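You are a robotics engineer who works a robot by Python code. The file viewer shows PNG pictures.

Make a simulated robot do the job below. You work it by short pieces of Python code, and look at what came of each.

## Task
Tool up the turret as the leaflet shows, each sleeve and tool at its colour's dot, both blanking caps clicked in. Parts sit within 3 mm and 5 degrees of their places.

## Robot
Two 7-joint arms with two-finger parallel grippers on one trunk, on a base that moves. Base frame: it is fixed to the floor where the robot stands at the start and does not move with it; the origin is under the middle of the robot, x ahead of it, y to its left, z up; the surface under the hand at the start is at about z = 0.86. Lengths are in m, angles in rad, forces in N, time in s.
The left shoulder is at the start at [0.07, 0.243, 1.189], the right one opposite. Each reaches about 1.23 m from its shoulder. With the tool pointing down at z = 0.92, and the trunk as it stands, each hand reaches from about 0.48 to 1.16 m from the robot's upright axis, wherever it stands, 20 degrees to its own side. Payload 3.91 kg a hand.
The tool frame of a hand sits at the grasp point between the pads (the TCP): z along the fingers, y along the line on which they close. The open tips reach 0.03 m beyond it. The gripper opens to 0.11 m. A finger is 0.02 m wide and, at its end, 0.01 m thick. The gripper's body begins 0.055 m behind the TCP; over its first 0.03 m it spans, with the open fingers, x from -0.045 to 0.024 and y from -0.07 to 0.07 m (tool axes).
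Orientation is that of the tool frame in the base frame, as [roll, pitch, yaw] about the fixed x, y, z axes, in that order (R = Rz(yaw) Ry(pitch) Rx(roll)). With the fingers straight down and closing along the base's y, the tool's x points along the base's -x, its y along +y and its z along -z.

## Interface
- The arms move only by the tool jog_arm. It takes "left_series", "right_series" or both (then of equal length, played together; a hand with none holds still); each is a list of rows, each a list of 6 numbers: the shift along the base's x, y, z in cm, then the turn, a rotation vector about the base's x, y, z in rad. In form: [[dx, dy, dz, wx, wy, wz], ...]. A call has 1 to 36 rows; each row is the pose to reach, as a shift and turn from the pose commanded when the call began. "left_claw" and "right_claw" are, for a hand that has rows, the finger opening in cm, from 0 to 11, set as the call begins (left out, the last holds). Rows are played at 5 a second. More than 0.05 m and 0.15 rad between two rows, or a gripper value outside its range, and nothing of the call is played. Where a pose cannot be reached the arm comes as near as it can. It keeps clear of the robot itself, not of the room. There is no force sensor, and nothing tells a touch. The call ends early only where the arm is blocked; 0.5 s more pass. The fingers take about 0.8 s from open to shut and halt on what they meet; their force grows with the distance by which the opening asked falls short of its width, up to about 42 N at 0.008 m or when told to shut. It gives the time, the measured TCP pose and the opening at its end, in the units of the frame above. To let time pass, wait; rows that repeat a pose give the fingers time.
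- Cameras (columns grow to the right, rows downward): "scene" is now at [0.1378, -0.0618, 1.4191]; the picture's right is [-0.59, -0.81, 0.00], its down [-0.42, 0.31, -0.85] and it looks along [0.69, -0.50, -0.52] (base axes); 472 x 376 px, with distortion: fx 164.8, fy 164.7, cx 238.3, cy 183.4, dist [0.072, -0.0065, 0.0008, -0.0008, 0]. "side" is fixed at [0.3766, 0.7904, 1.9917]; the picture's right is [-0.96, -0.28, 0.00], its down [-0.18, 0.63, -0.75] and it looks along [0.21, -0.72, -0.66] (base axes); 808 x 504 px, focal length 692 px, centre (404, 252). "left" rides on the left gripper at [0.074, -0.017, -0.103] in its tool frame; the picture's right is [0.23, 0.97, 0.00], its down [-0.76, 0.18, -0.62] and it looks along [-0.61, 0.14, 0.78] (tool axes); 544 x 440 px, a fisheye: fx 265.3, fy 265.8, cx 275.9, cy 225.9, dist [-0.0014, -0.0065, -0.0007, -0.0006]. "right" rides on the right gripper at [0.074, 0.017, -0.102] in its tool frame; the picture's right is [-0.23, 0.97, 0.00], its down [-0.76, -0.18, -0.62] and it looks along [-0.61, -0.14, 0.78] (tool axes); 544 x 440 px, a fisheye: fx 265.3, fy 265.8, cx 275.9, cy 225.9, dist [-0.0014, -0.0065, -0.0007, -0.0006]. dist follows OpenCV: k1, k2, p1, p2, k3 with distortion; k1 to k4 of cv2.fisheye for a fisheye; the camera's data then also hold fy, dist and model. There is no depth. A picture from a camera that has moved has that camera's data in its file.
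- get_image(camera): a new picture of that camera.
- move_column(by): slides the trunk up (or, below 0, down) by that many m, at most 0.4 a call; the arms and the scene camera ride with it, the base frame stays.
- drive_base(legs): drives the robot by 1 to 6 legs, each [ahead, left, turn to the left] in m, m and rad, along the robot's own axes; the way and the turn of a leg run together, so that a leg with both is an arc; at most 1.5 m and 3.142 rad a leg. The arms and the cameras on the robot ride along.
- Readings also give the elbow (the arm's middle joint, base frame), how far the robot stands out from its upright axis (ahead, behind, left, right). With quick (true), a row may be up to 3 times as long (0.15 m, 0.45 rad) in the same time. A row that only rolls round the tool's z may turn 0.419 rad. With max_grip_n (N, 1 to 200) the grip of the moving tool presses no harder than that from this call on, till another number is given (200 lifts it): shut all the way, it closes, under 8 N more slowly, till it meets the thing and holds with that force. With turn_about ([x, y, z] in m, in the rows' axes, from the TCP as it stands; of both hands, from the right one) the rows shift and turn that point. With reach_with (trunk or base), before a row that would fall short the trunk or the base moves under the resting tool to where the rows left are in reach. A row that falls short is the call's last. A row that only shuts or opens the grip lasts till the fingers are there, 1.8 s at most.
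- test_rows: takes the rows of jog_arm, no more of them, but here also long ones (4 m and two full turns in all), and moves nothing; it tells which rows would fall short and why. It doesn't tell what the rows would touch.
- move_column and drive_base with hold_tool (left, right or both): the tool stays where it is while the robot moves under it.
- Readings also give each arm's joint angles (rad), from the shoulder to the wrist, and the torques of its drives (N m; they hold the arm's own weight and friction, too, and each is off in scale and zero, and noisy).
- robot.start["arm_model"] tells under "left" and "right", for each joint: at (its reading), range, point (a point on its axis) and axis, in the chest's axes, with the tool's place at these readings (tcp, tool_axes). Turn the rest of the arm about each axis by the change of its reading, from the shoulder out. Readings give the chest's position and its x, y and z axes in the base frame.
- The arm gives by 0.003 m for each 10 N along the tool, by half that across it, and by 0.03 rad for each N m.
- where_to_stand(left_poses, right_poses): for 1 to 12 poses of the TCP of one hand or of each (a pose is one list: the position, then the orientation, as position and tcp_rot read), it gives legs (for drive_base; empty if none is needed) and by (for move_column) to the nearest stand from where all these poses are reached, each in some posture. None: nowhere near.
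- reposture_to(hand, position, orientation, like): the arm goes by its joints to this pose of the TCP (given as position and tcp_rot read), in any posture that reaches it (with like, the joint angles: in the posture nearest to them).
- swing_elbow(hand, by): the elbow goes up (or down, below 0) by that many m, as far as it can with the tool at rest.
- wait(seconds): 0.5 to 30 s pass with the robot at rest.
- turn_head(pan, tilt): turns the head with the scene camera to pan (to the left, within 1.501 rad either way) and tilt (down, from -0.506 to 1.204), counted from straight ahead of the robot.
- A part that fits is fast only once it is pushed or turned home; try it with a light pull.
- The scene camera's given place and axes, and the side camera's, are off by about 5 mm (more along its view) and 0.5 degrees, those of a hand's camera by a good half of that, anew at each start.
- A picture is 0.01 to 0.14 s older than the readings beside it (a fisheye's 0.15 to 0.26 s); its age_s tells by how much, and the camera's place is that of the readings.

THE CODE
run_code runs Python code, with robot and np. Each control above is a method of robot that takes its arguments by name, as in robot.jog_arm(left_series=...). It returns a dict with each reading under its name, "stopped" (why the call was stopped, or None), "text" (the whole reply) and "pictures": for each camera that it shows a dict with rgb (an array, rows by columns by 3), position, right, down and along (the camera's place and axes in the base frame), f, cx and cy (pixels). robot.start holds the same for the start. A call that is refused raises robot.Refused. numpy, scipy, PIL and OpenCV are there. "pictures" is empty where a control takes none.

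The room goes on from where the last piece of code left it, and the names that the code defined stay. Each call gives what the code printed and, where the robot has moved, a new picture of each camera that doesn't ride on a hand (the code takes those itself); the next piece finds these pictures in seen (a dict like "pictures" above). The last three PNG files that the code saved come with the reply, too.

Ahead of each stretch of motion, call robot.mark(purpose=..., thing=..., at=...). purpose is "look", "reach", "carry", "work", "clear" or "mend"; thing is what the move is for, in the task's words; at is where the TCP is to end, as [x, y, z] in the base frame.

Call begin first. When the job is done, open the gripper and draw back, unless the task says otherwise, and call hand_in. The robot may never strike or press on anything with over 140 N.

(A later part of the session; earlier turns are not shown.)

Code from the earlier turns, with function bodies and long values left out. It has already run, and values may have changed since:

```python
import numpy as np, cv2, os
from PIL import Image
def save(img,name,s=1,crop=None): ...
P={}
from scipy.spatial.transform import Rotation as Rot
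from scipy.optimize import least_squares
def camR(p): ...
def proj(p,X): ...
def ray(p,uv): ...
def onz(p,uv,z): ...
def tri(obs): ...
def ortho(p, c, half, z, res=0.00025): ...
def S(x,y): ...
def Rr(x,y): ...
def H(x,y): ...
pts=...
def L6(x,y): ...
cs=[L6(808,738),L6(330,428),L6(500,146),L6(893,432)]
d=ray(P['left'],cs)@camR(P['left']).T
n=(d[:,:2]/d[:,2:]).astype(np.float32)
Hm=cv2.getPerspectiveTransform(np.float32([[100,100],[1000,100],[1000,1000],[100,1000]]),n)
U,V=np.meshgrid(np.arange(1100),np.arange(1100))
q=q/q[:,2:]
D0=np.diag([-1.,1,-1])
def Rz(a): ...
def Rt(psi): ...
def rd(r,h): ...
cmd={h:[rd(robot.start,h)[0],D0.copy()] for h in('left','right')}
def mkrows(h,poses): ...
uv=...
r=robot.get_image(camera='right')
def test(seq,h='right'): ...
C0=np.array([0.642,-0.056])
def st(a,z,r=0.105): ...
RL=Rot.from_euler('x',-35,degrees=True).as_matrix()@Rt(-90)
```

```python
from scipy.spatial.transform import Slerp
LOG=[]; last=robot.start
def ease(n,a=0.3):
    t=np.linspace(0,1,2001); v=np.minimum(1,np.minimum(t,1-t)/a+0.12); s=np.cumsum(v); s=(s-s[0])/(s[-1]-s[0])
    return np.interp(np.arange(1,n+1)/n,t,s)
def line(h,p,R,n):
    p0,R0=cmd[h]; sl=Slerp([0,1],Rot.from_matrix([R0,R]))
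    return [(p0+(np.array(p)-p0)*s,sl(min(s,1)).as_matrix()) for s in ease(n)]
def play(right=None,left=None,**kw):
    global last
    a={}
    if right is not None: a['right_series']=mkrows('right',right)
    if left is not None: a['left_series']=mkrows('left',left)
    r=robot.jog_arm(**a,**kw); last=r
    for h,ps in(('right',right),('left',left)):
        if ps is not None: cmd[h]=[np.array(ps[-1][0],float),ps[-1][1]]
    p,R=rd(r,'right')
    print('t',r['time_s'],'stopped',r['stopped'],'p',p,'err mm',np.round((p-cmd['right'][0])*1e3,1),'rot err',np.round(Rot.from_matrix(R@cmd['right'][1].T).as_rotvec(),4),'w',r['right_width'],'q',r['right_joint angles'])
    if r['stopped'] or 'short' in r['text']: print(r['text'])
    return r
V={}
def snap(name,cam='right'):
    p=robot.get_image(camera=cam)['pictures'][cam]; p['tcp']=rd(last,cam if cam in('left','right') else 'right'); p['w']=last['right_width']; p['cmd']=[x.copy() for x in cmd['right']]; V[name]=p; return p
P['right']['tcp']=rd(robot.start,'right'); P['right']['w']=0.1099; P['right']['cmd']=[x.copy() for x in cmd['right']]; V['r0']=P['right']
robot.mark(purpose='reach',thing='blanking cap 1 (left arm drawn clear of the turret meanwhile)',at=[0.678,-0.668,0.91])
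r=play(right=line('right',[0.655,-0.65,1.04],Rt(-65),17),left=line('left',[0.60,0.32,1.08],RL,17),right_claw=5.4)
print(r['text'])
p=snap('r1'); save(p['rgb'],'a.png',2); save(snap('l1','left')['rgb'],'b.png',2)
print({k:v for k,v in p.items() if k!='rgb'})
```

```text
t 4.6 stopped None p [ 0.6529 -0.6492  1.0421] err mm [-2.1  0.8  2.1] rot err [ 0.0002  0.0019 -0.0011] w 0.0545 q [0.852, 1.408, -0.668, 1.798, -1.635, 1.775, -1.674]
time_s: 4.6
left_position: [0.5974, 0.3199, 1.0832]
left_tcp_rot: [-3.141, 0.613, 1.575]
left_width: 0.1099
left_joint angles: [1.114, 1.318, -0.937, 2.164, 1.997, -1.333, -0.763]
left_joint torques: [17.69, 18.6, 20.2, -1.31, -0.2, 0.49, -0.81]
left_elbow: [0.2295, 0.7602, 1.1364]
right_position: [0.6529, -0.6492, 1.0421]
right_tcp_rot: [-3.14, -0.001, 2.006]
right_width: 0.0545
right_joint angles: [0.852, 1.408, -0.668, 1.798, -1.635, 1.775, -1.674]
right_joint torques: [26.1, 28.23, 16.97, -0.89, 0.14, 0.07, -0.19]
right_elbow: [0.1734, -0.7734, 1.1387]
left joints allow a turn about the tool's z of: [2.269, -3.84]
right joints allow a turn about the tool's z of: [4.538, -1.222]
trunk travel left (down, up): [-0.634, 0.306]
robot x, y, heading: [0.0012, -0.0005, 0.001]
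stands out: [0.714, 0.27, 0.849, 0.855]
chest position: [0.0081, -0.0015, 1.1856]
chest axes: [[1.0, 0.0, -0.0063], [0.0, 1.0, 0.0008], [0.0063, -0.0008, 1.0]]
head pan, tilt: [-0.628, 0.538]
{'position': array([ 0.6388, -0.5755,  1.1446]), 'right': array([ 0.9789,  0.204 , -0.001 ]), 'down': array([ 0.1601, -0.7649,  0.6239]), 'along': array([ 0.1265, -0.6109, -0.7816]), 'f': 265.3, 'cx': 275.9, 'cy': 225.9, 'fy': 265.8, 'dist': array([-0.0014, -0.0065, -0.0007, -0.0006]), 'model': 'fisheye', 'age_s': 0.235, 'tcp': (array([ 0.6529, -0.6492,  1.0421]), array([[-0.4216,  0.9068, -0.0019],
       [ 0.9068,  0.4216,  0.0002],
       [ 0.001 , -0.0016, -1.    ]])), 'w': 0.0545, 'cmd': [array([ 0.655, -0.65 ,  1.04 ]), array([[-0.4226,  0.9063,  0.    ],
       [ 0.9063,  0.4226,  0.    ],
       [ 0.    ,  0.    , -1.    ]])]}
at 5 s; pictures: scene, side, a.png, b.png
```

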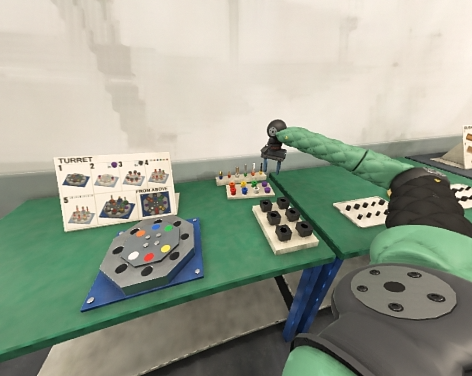

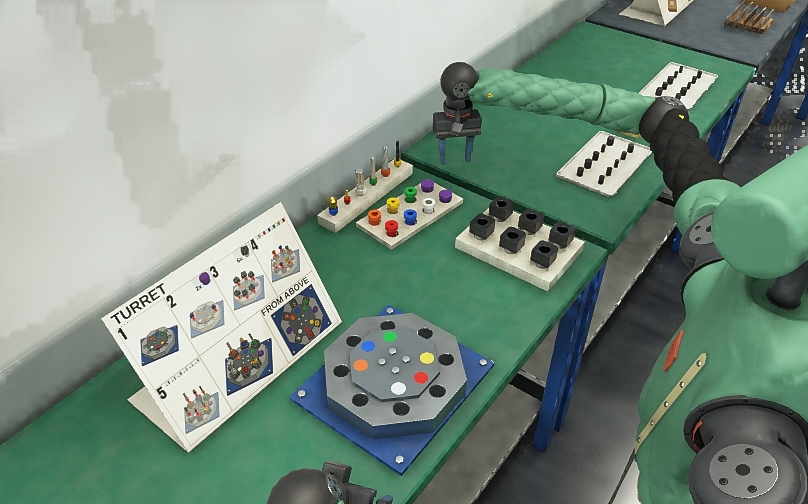

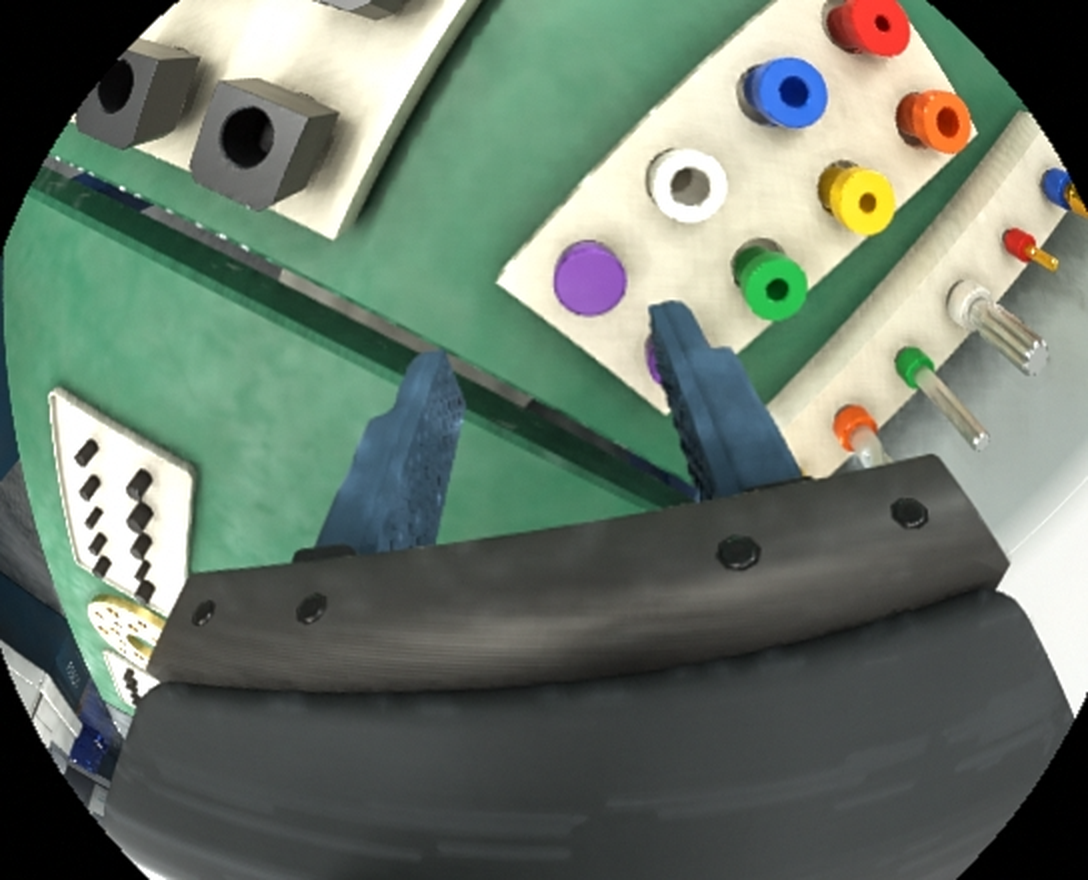

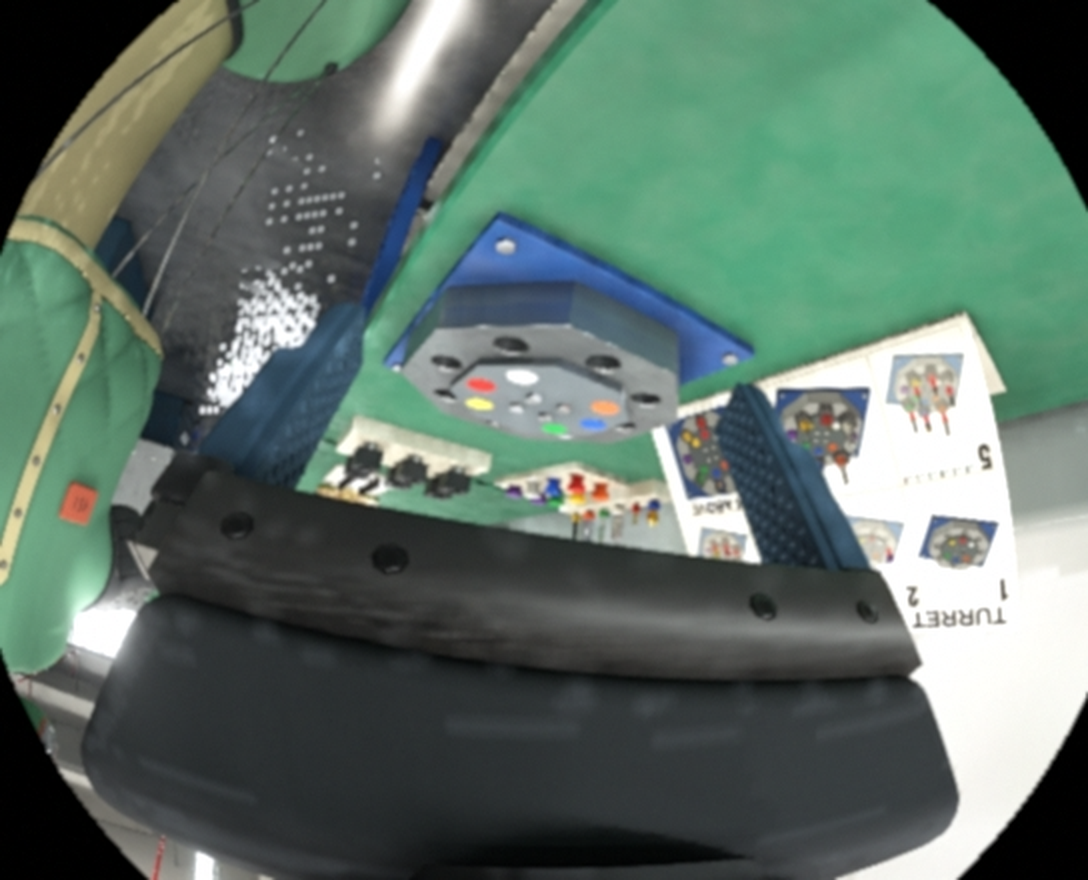

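```python
s=snap('s1','side')
def flat(p,cs,W,Hh):
    Hm=cv2.getPerspectiveTransform(np.float32(cs),np.float32([[0,0],[W,0],[W,Hh],[0,Hh]]))
    return cv2.warpPerspective(p['rgb'],Hm,(W,Hh),flags=cv2.INTER_LANCZOS4)
ims=[snap('s1','side')['rgb'].astype(float) for i in range(6)]
s=dict(s); s['rgb']=np.mean(ims,0).astype(np.uint8)
save(flat(s,[(102,318),(283,202),(342,321),(188,452)],1500,1000),'a.png')
save(V['r1']['rgb'],'b.png',5,(260,0,544,245))
save(V['r1']['rgb'],'c.png',6,(30,0,240,130))
```

```text
at 5 s; pictures: a.png, b.png, c.png
```

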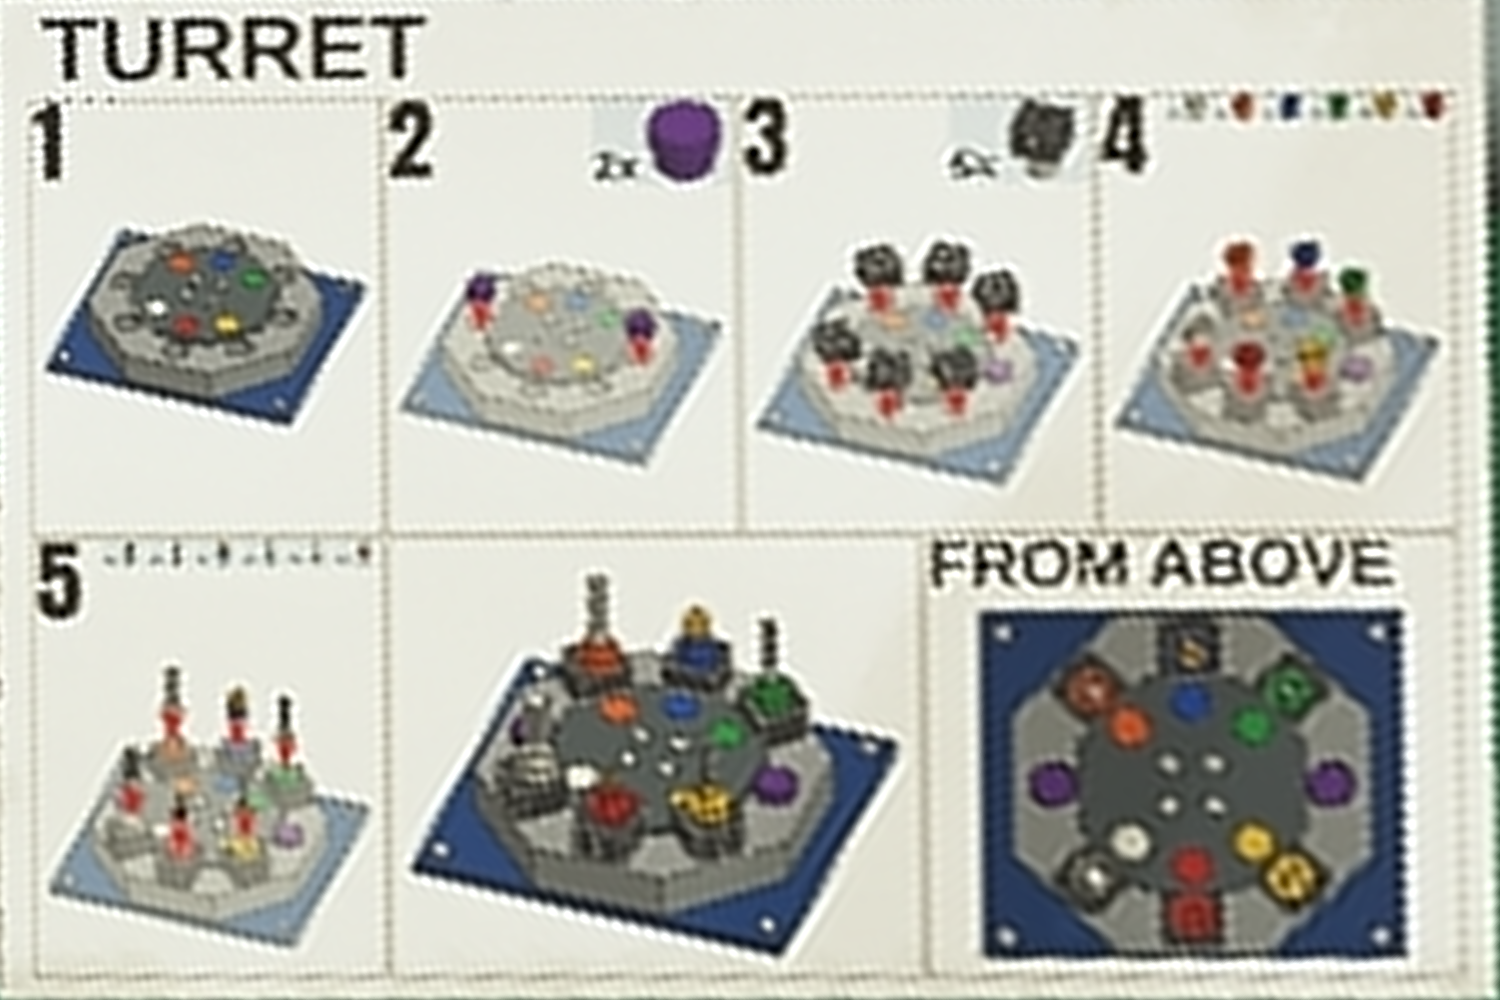

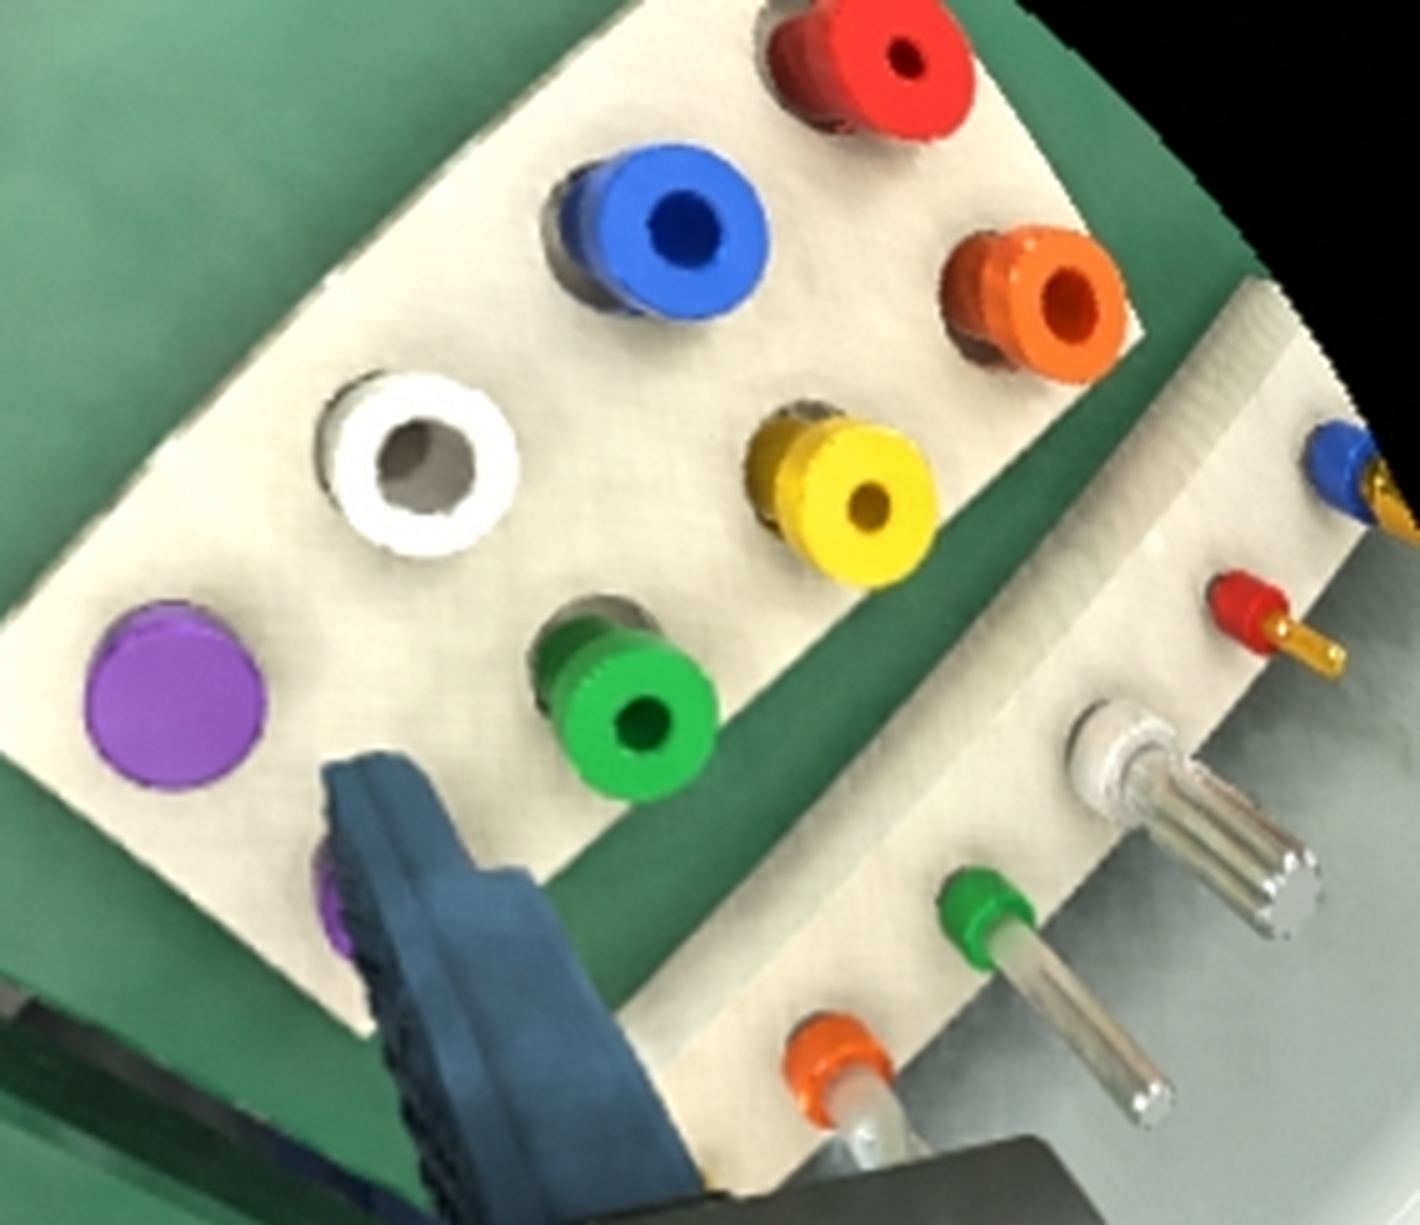

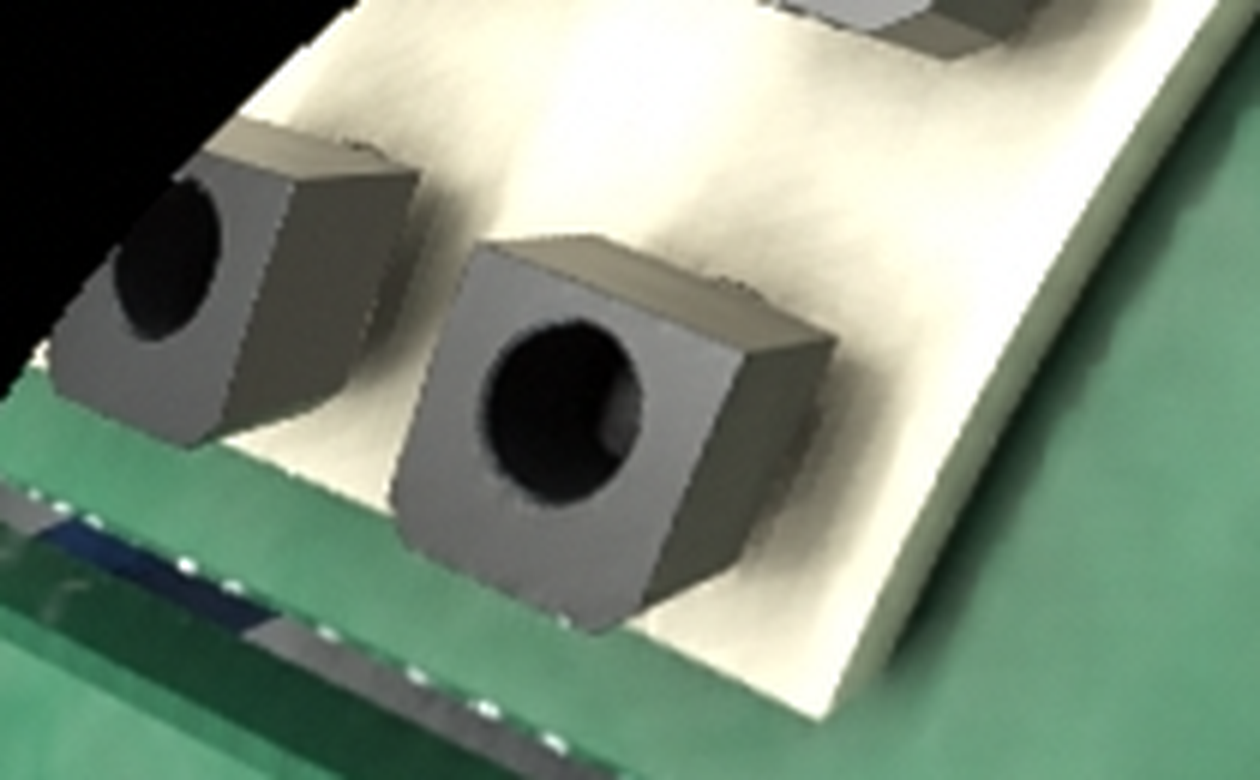

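```python
from scipy.ndimage import map_coordinates, gaussian_filter1d
def circ(c,r,a): return np.c_[c[0]+r*np.cos(a),c[1]+r*np.sin(a),np.full(len(a),c[2])]
def edgefind(p,uv,nrm,w=2.5,mode=None,minc=6):
    ts=np.arange(-w-1.5,w+1.51,0.125); img=p['rgb'].astype(float)
    Q=uv[:,None,:]+ts[None,:,None]*nrm[:,None,:]
    pr=np.stack([map_coordinates(img[:,:,k],[Q[...,1],Q[...,0]],order=1,mode='nearest') for k in range(3)],-1)
    g=gaussian_filter1d(pr,4,axis=1,order=1)*8
    if mode is None: m=np.linalg.norm(g,axis=2)/np.sqrt(3)
    else: m=g@np.array(mode,float)
    m[:,:12]=0;m[:,-12:]=0
    i=m.argmax(1); k=np.arange(len(uv)); ok=(i>12)&(i<len(ts)-13)&(m[k,i]>minc)
    # centroid about the peak
    wts=np.clip(m-0.6*m[k,i][:,None],0,None)*(np.abs(np.arange(len(ts))[None]-i[:,None])<10)
    t=(wts*ts).sum(1)/np.maximum(wts.sum(1),1e-9)
    e=uv+t[:,None]*nrm
    ok&=(e[:,0]>2)&(e[:,0]<img.shape[1]-3)&(e[:,1]>2)&(e[:,1]<img.shape[0]-3)
    if p.get('model')=='fisheye': ok&=np.hypot(e[:,0]-272,e[:,1]-220)<268
    return e,ok
def cedges(p,c,r,w=2.5,mode=None,arc=None,n=72,minc=6):
    a=np.linspace(0,2*np.pi,n,endpoint=False)
    if arc is not None: # (centre relative to the direction away from the camera, half width) in degrees
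        v=np.array(c[:2])-p['position'][:2]; a=np.arctan2(v[1],v[0])+np.radians(arc[0]+np.linspace(-arc[1],arc[1],n))
    uv=proj(p,circ(c,r,a)); t=proj(p,circ(c,r,a+0.01))-uv; nr=np.c_[t[:,1],-t[:,0]]; nr/=np.linalg.norm(nr,axis=1)[:,None]
    o=proj(p,circ(c,r*1.05,a))-uv; nr*=np.sign((nr*o).sum(1))[:,None]
    e,ok=edgefind(p,uv,nr,w,mode,minc); return e[ok]
def fitc(p,c,r,w=3,fixr=False,**k):
    c=np.array(c,float)
    for ww in(w,min(w,2),1.5):
        e=cedges(p,c,r,ww,**k)
        if len(e)<10: return None
        X=onz(p,e,c[2])[:,:2]
        f=lambda x:(np.linalg.norm(X-x[:2],axis=1)-(r if fixr else x[2]))*1e3
        s=least_squares(f,[c[0],c[1],r],loss='cauchy',f_scale=0.2,x_scale=1e-3); c[:2]=s.x[:2]
        if not fixr: r=s.x[2]
    res=f(s.x); g=np.abs(res)<max(0.35,2.0*np.median(np.abs(res)))
    return dict(c=c,r=r,e=e[g],rms=float(np.sqrt(np.mean(res[g]**2))),n=int(g.sum()))
def show(p,name,curves=(),pts=(),crop=None,s=4):
    x0,y0,x1,y1=crop or (0,0,p['rgb'].shape[1],p['rgb'].shape[0])
    im=cv2.resize(p['rgb'][y0:y1,x0:x1],None,fx=s,fy=s,interpolation=cv2.INTER_CUBIC)
    T=lambda uv:((uv-[x0,y0]+.5)*s-.5)
    for X in curves:
        cv2.polylines(im,[np.round(T(proj(p,X))*16).astype(np.int32)],False,(255,0,255),1,cv2.LINE_AA,4)
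    for e in pts:
        for q in T(np.atleast_2d(e)): cv2.circle(im,(int(round(q[0])),int(round(q[1]))),1,(0,255,255),-1)
    if name: Image.fromarray(im).save(name)
    return im
A360=np.linspace(0,2*np.pi,73)
def B5(x,y): return np.array([260+(x+.5)/5-.5,(y+.5)/5-.5])
ini={'capA':(Rr(250,833),B5(175,703),.0165),'white':(Rr(437,893),B5(425,466),.008),'blue':(Rr(616,941),B5(684,229),.006),'red':(Rr(765,990),B5(904,58),.004),
'green':(Rr(373,1047),B5(642,723),.005),'yellow':(Rr(540,1082),B5(869,506),.004),'orange':(Rr(700,1115),B5(1068,305),.007),'hFR':(Rr(309,366),np.array([30+560/6,411/6]),.013),'capB':(Rr(208,990),None,.0165)}
F={}
for k,(a,b,r) in ini.items():
    if b is None: continue
    X,e=tri([(V['r0'],a),(V['r1'],b)]); print(k,X,e); F[k]=[X,r]
    for v,uv in(('r0',a),('r1',b)):
        f=fitc(V[v],onz(V[v],uv,X[2])[0],r,w=2); print('   ',v,f and (f['c'],round(f['r'],5),f['rms'],f['n']))
```

```text
capA [ 0.6786 -0.6689  0.8742] [array([ 0.2, -0.3]), array([0.1, 0.5])]
    r0 (array([ 0.681 , -0.67  ,  0.8742]), np.float64(0.01883), 0.18830985062977867, 46)
    r1 (array([ 0.6785, -0.6693,  0.8742]), np.float64(0.01988), 0.16433211334754058, 53)
white [ 0.7139 -0.6056  0.8818] [array([ 1. , -0.6]), array([0., 2.])]
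    r0 (array([ 0.7155, -0.6074,  0.8818]), np.float64(0.00931), 0.17792356542846957, 62)
    r1 (array([ 0.7136, -0.6037,  0.8818]), np.float64(0.0101), 0.1448033723889947, 62)
blue [ 0.7479 -0.5415  0.8856] [array([1.8, 0.1]), array([-1.6,  2.6])]
    r0 (array([ 0.7486, -0.5444,  0.8856]), np.float64(0.00713), 0.14600786702015772, 62)
    r1 (array([ 0.7489, -0.5383,  0.8856]), np.float64(0.00802), 0.16536303300744953, 69)
red [ 0.767  -0.491   0.9113] [array([1.6, 1.4]), array([-3.7,  1. ])]
    r0 (array([ 0.7649, -0.4931,  0.9113]), np.float64(0.00362), 0.17002265149729845, 63)
    r1 (array([ 0.7709, -0.4877,  0.9113]), np.float64(0.00411), 0.06992565005428084, 33)
green [ 0.7847 -0.6463  0.8703] [array([ 0., -0.]), array([-0.,  0.])]
    r0 (array([ 0.7858, -0.6467,  0.8703]), np.float64(0.00677), 0.17000070216449126, 56)
    r1 (array([ 0.7852, -0.6465,  0.8703]), np.float64(0.00704), 0.14918546476284505, 70)
yellow [ 0.8489 -0.5792  0.828 ] [array([ 0.7, -0.4]), array([-0. ,  1.3])]
    r0 (array([ 0.8509, -0.5811,  0.828 ]), np.float64(0.00516), 0.14318408518131703, 58)
    r1 (array([ 0.8483, -0.5778,  0.828 ]), np.float64(0.00688), 0.11724266173096726, 72)
orange [ 0.7937 -0.5264  0.9436] [array([1.1, 1.5]), array([-3.7, -0.3])]
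    r0 (array([ 0.7911, -0.5274,  0.9436]), np.float64(0.00702), 0.1919307920463372, 58)
    r1 (array([ 0.7981, -0.5245,  0.9436]), np.float64(0.00686), 0.12279338403824733, 71)
hFR [ 0.5148 -0.6053  0.9324] [array([ 1.3, -0.5]), array([0.1, 2.1])]
    r0 (array([ 0.5155, -0.6074,  0.9324]), np.float64(0.01364), 0.15246564037404492, 65)
    r1 (array([ 0.5141, -0.6033,  0.9324]), np.float64(0.01367), 0.18352347896363908, 54)
at 5 s; pictures: none, as the robot has not moved
```

```python
r=play(right=line('right',[0.678,-0.666,0.955],Rt(-111),9))
p=snap('r2'); save(p['rgb'],'a.png',2.5)
def mount(p):
    t,R=p['tcp']; return R.T@(p['position']-t), R.T@camR(p).T
for k in('r0','r1','r2'): print(k,mount(V[k])[0],mount(V[k])[1].T.ravel())
for k in('r0','r1','r2'): print(k,(V[k]['cmd'][1].T@camR(V[k]).T).T.ravel())
```

```text
t 7.0 stopped None p [ 0.6775 -0.6644  0.957 ] err mm [-0.5  1.6  2. ] rot err [0.0022 0.003  0.0017] w 0.0545 q [0.761, 1.368, -0.7, 1.724, -1.703, 1.66, -0.923]
r0 [ 0.0729  0.0164 -0.1025] [-0.2262  0.9741 -0.0001 -0.762  -0.177  -0.6229 -0.6067 -0.1407  0.7823]
r1 [ 0.0729  0.0181 -0.1025] [-0.2277  0.9737 -0.0008 -0.7605 -0.1783 -0.6244 -0.6081 -0.1416  0.7812]
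r2 [ 0.0714  0.0165 -0.1025] [-0.2276  0.9738  0.0006 -0.7612 -0.1776 -0.6238 -0.6073 -0.1424  0.7816]
r0 [-0.2268  0.974  -0.0005 -0.7625 -0.1778 -0.622  -0.6058 -0.1406  0.783 ]
r1 [-0.2288  0.9734  0.001  -0.7609 -0.1782 -0.6239 -0.6071 -0.1435  0.7816]
r2 [-0.2259  0.9742  0.0043 -0.7621 -0.1741 -0.6237 -0.6068 -0.1441  0.7817]
at 7 s; pictures: scene, side, a.png
```

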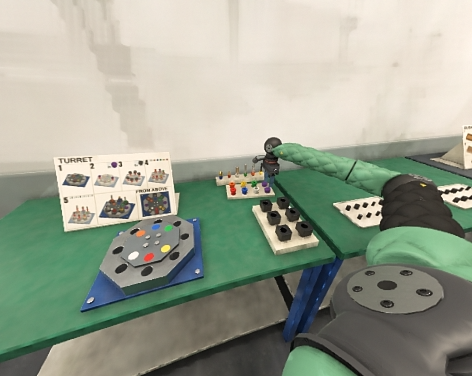

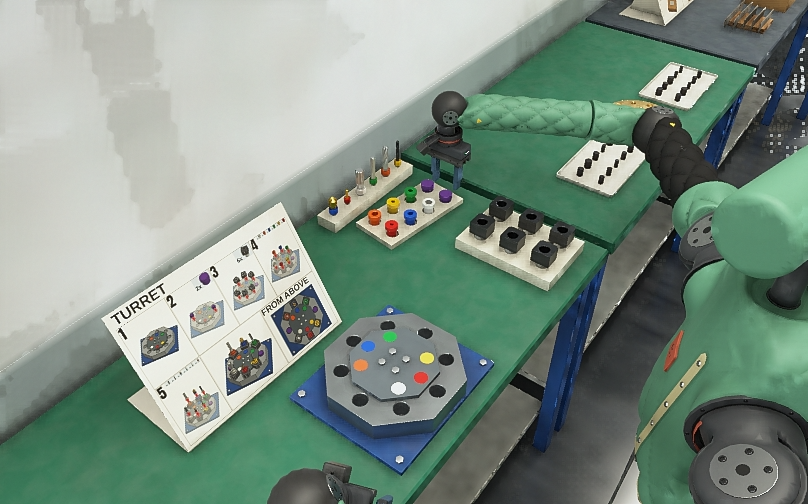

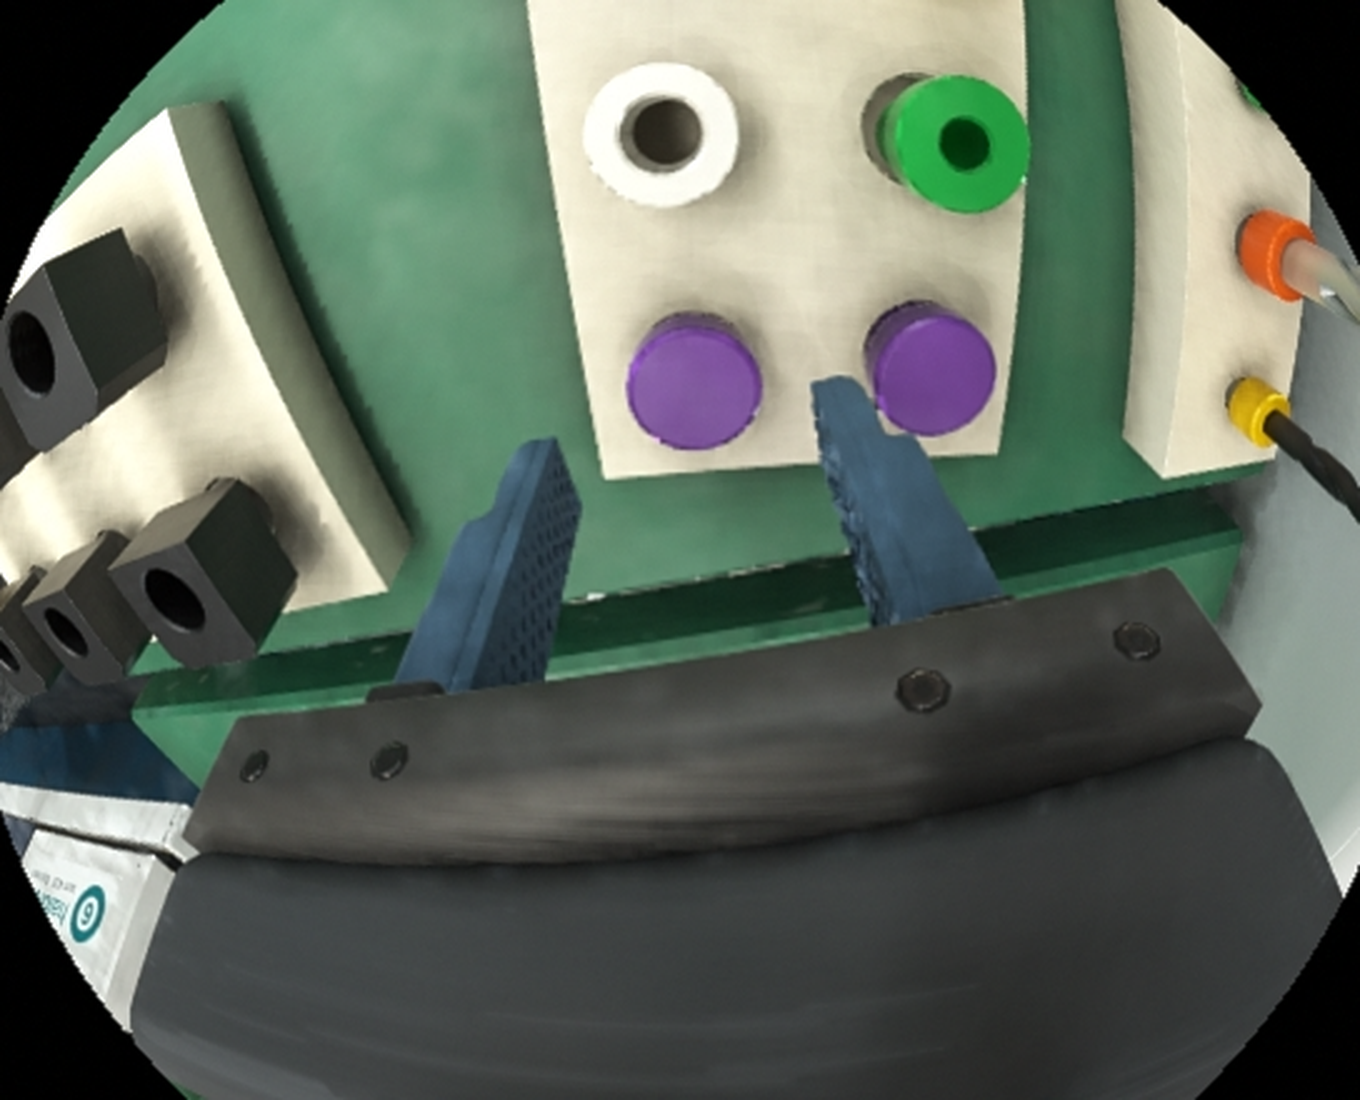

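```python
CIR={}  # name -> dict(c,r,zg,rg)
OBS=[]  # (view,name,kind,uv)
PT={}
MOUNT=np.zeros(6); DV={}
def corr(p,m=None,d=None):
    m=MOUNT if m is None else m
    R=camR(p).T; U,_,Vt=np.linalg.svd(R); R=U@Vt
    pos=p['position']+R@m[:3]; R=R@Rot.from_rotvec(m[3:]).as_matrix()
    if d is not None: pos=pos+d[:3]; R=Rot.from_rotvec(d[3:]).as_matrix()@R
    q=dict(p); q['position']=pos; q['right'],q['down'],q['along']=R.T; return q
def cv_(v): return corr(V[v],None,DV.get(v))
def addc(v,name,uv=None,z=None,r=None,zg=None,rg=None,w=2.5,**k):
    p=cv_(v)
    if name in CIR: z=CIR[name]['c'][2] if z is None else z; r=CIR[name]['r'] if r is None else r
    c=onz(p,uv,z)[0] if uv is not None else CIR[name]['c']
    f=fitc(p,c,r,w=w,**k)
    if f is None: print('no fit',v,name); return
    if name not in CIR: CIR[name]=dict(c=f['c'].copy(),r=f['r'],zg=zg or name,rg=rg or name)
    OBS[:]=[o for o in OBS if not(o[0]==v and o[1]==name)]
    OBS.append((v,name,'c',f['e'])); print(v,name,f['c'],'r %.2f rms %.2f n %d'%(f['r']*1e3,f['rms'],f['n'])); return f
def addp(v,name,uv,z=None):
    if name not in PT: PT[name]=onz(cv_(v),uv,z)[0]
    OBS[:]=[o for o in OBS if not(o[0]==v and o[1]==name)]
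    OBS.append((v,name,'p',np.array(uv,float)))
def C25(x,y): return np.array([(x+.5)/2.5-.5,(y+.5)/2.5-.5])
DK=[.577,.577,.577]
rb={'white':.008,'blue':.0066,'red':.0038,'green':.0054,'yellow':.0042,'orange':.0074}
for k in rb:
    addc('r0','s_'+k,ini[k][0],.900,rb[k],zg='sl',mode=DK,w=2); addc('r1','s_'+k,ini[k][1],mode=DK,w=2)
addc('r2','s_white',C25(663,133),mode=DK,w=2); addc('r2','s_green',C25(964,143),mode=DK,w=2)
addc('r0','hFR',ini['hFR'][0],.935,.0135,zg='ht',rg='hb',mode=DK); addc('r1','hFR',ini['hFR'][1],mode=DK); addc('r2','hFR',C25(175,599),mode=DK)
addc('r0','hFL',Rr(633,422),.935,.0135,zg='ht',rg='hb',mode=DK); addc('r2','hFL',C25(30,352),mode=DK)
addc('r0','hML',Rr(692,138),.935,.0135,zg='ht',rg='hb',mode=DK); addc('r0','hMR',Rr(353,72),.935,.0135,zg='ht',rg='hb',mode=DK);addc('r2','hMR',C25(63,629),mode=DK)
addc('r1','hMR',np.array([30+167/6,258/6]),mode=DK)
GR=[0,1,0]
addc('r0','capA',ini['capA'][0],.889,.0175,zg='cap',rg='cap',mode=GR,arc=(0,85),n=40); addc('r1','capA',ini['capA'][1],mode=GR,arc=(0,85),n=40); addc('r2','capA',C25(694,390),mode=GR,arc=(0,85),n=40)
addc('r0','capB',ini['capB'][0],.889,.0175,zg='cap',rg='cap',mode=GR,arc=(0,85),n=40); addc('r2','capB',C25(936,376),mode=GR,arc=(0,85),n=40)
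for v in('r0','r1','r2'): show(V[v],v+'.png',pts=[o[3] for o in OBS if o[0]==v],crop=(0,0,544,290) if v!='r0' else (200,0,420,260),s=3 if v!='r0' else 5)
```

```text
r0 s_white [ 0.7057 -0.6068  0.9   ] r 8.91 rms 0.18 n 63
r1 s_white [ 0.7084 -0.6018  0.9   ] r 9.41 rms 0.15 n 64
r0 s_blue [ 0.7396 -0.546   0.9   ] r 6.90 rms 0.15 n 62
r1 s_blue [ 0.7428 -0.5403  0.9   ] r 7.57 rms 0.16 n 69
r0 s_red [ 0.773  -0.4903  0.9   ] r 3.76 rms 0.17 n 62
r1 s_red [ 0.7773 -0.4834  0.9   ] r 4.35 rms 0.08 n 33
r0 s_green [ 0.7654 -0.6431  0.9   ] r 6.36 rms 0.17 n 57
r1 s_green [ 0.7694 -0.6388  0.9   ] r 6.30 rms 0.14 n 71
r0 s_yellow [ 0.7961 -0.5829  0.9   ] r 4.50 rms 0.15 n 63
r1 s_yellow [ 0.8007 -0.5772  0.9   ] r 5.35 rms 0.10 n 72
r0 s_orange [ 0.8277 -0.5196  0.9   ] r 7.90 rms 0.23 n 60
r1 s_orange [ 0.8328 -0.5134  0.9   ] r 8.37 rms 0.13 n 68
r2 s_white [ 0.7105 -0.6027  0.9   ] r 9.41 rms 0.09 n 66
r2 s_green [ 0.7714 -0.6397  0.9   ] r 6.58 rms 0.13 n 66
r0 hFR [ 0.5153 -0.6073  0.935 ] r 13.55 rms 0.15 n 65
r1 hFR [ 0.5156 -0.6029  0.935 ] r 13.50 rms 0.18 n 54
r2 hFR [ 0.515  -0.6039  0.935 ] r 12.93 rms 0.22 n 65
r0 hFL [ 0.5478 -0.5226  0.935 ] r 13.57 rms 0.13 n 64
r2 hFL [ 0.5489 -0.5169  0.935 ] r 12.52 rms 0.19 n 27
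r0 hML [ 0.4679 -0.4916  0.935 ] r 13.59 rms 0.18 n 63
r0 hMR [ 0.4355 -0.5767  0.935 ] r 13.81 rms 0.16 n 66
r2 hMR [ 0.431  -0.5714  0.935 ] r 12.41 rms 0.33 n 51
no fit r1 hMR
r0 capA [ 0.6739 -0.6673  0.889 ] r 18.38 rms 0.18 n 39
r1 capA [ 0.6763 -0.6642  0.889 ] r 18.73 rms 0.12 n 40
r2 capA [ 0.6772 -0.6655  0.889 ] r 18.77 rms 0.13 n 36
r0 capB [ 0.7327 -0.6995  0.889 ] r 18.44 rms 0.17 n 26
r2 capB [ 0.7384 -0.6986  0.889 ] r 18.86 rms 0.11 n 38
at 7 s; pictures: r0.png, r1.png, r2.png
```

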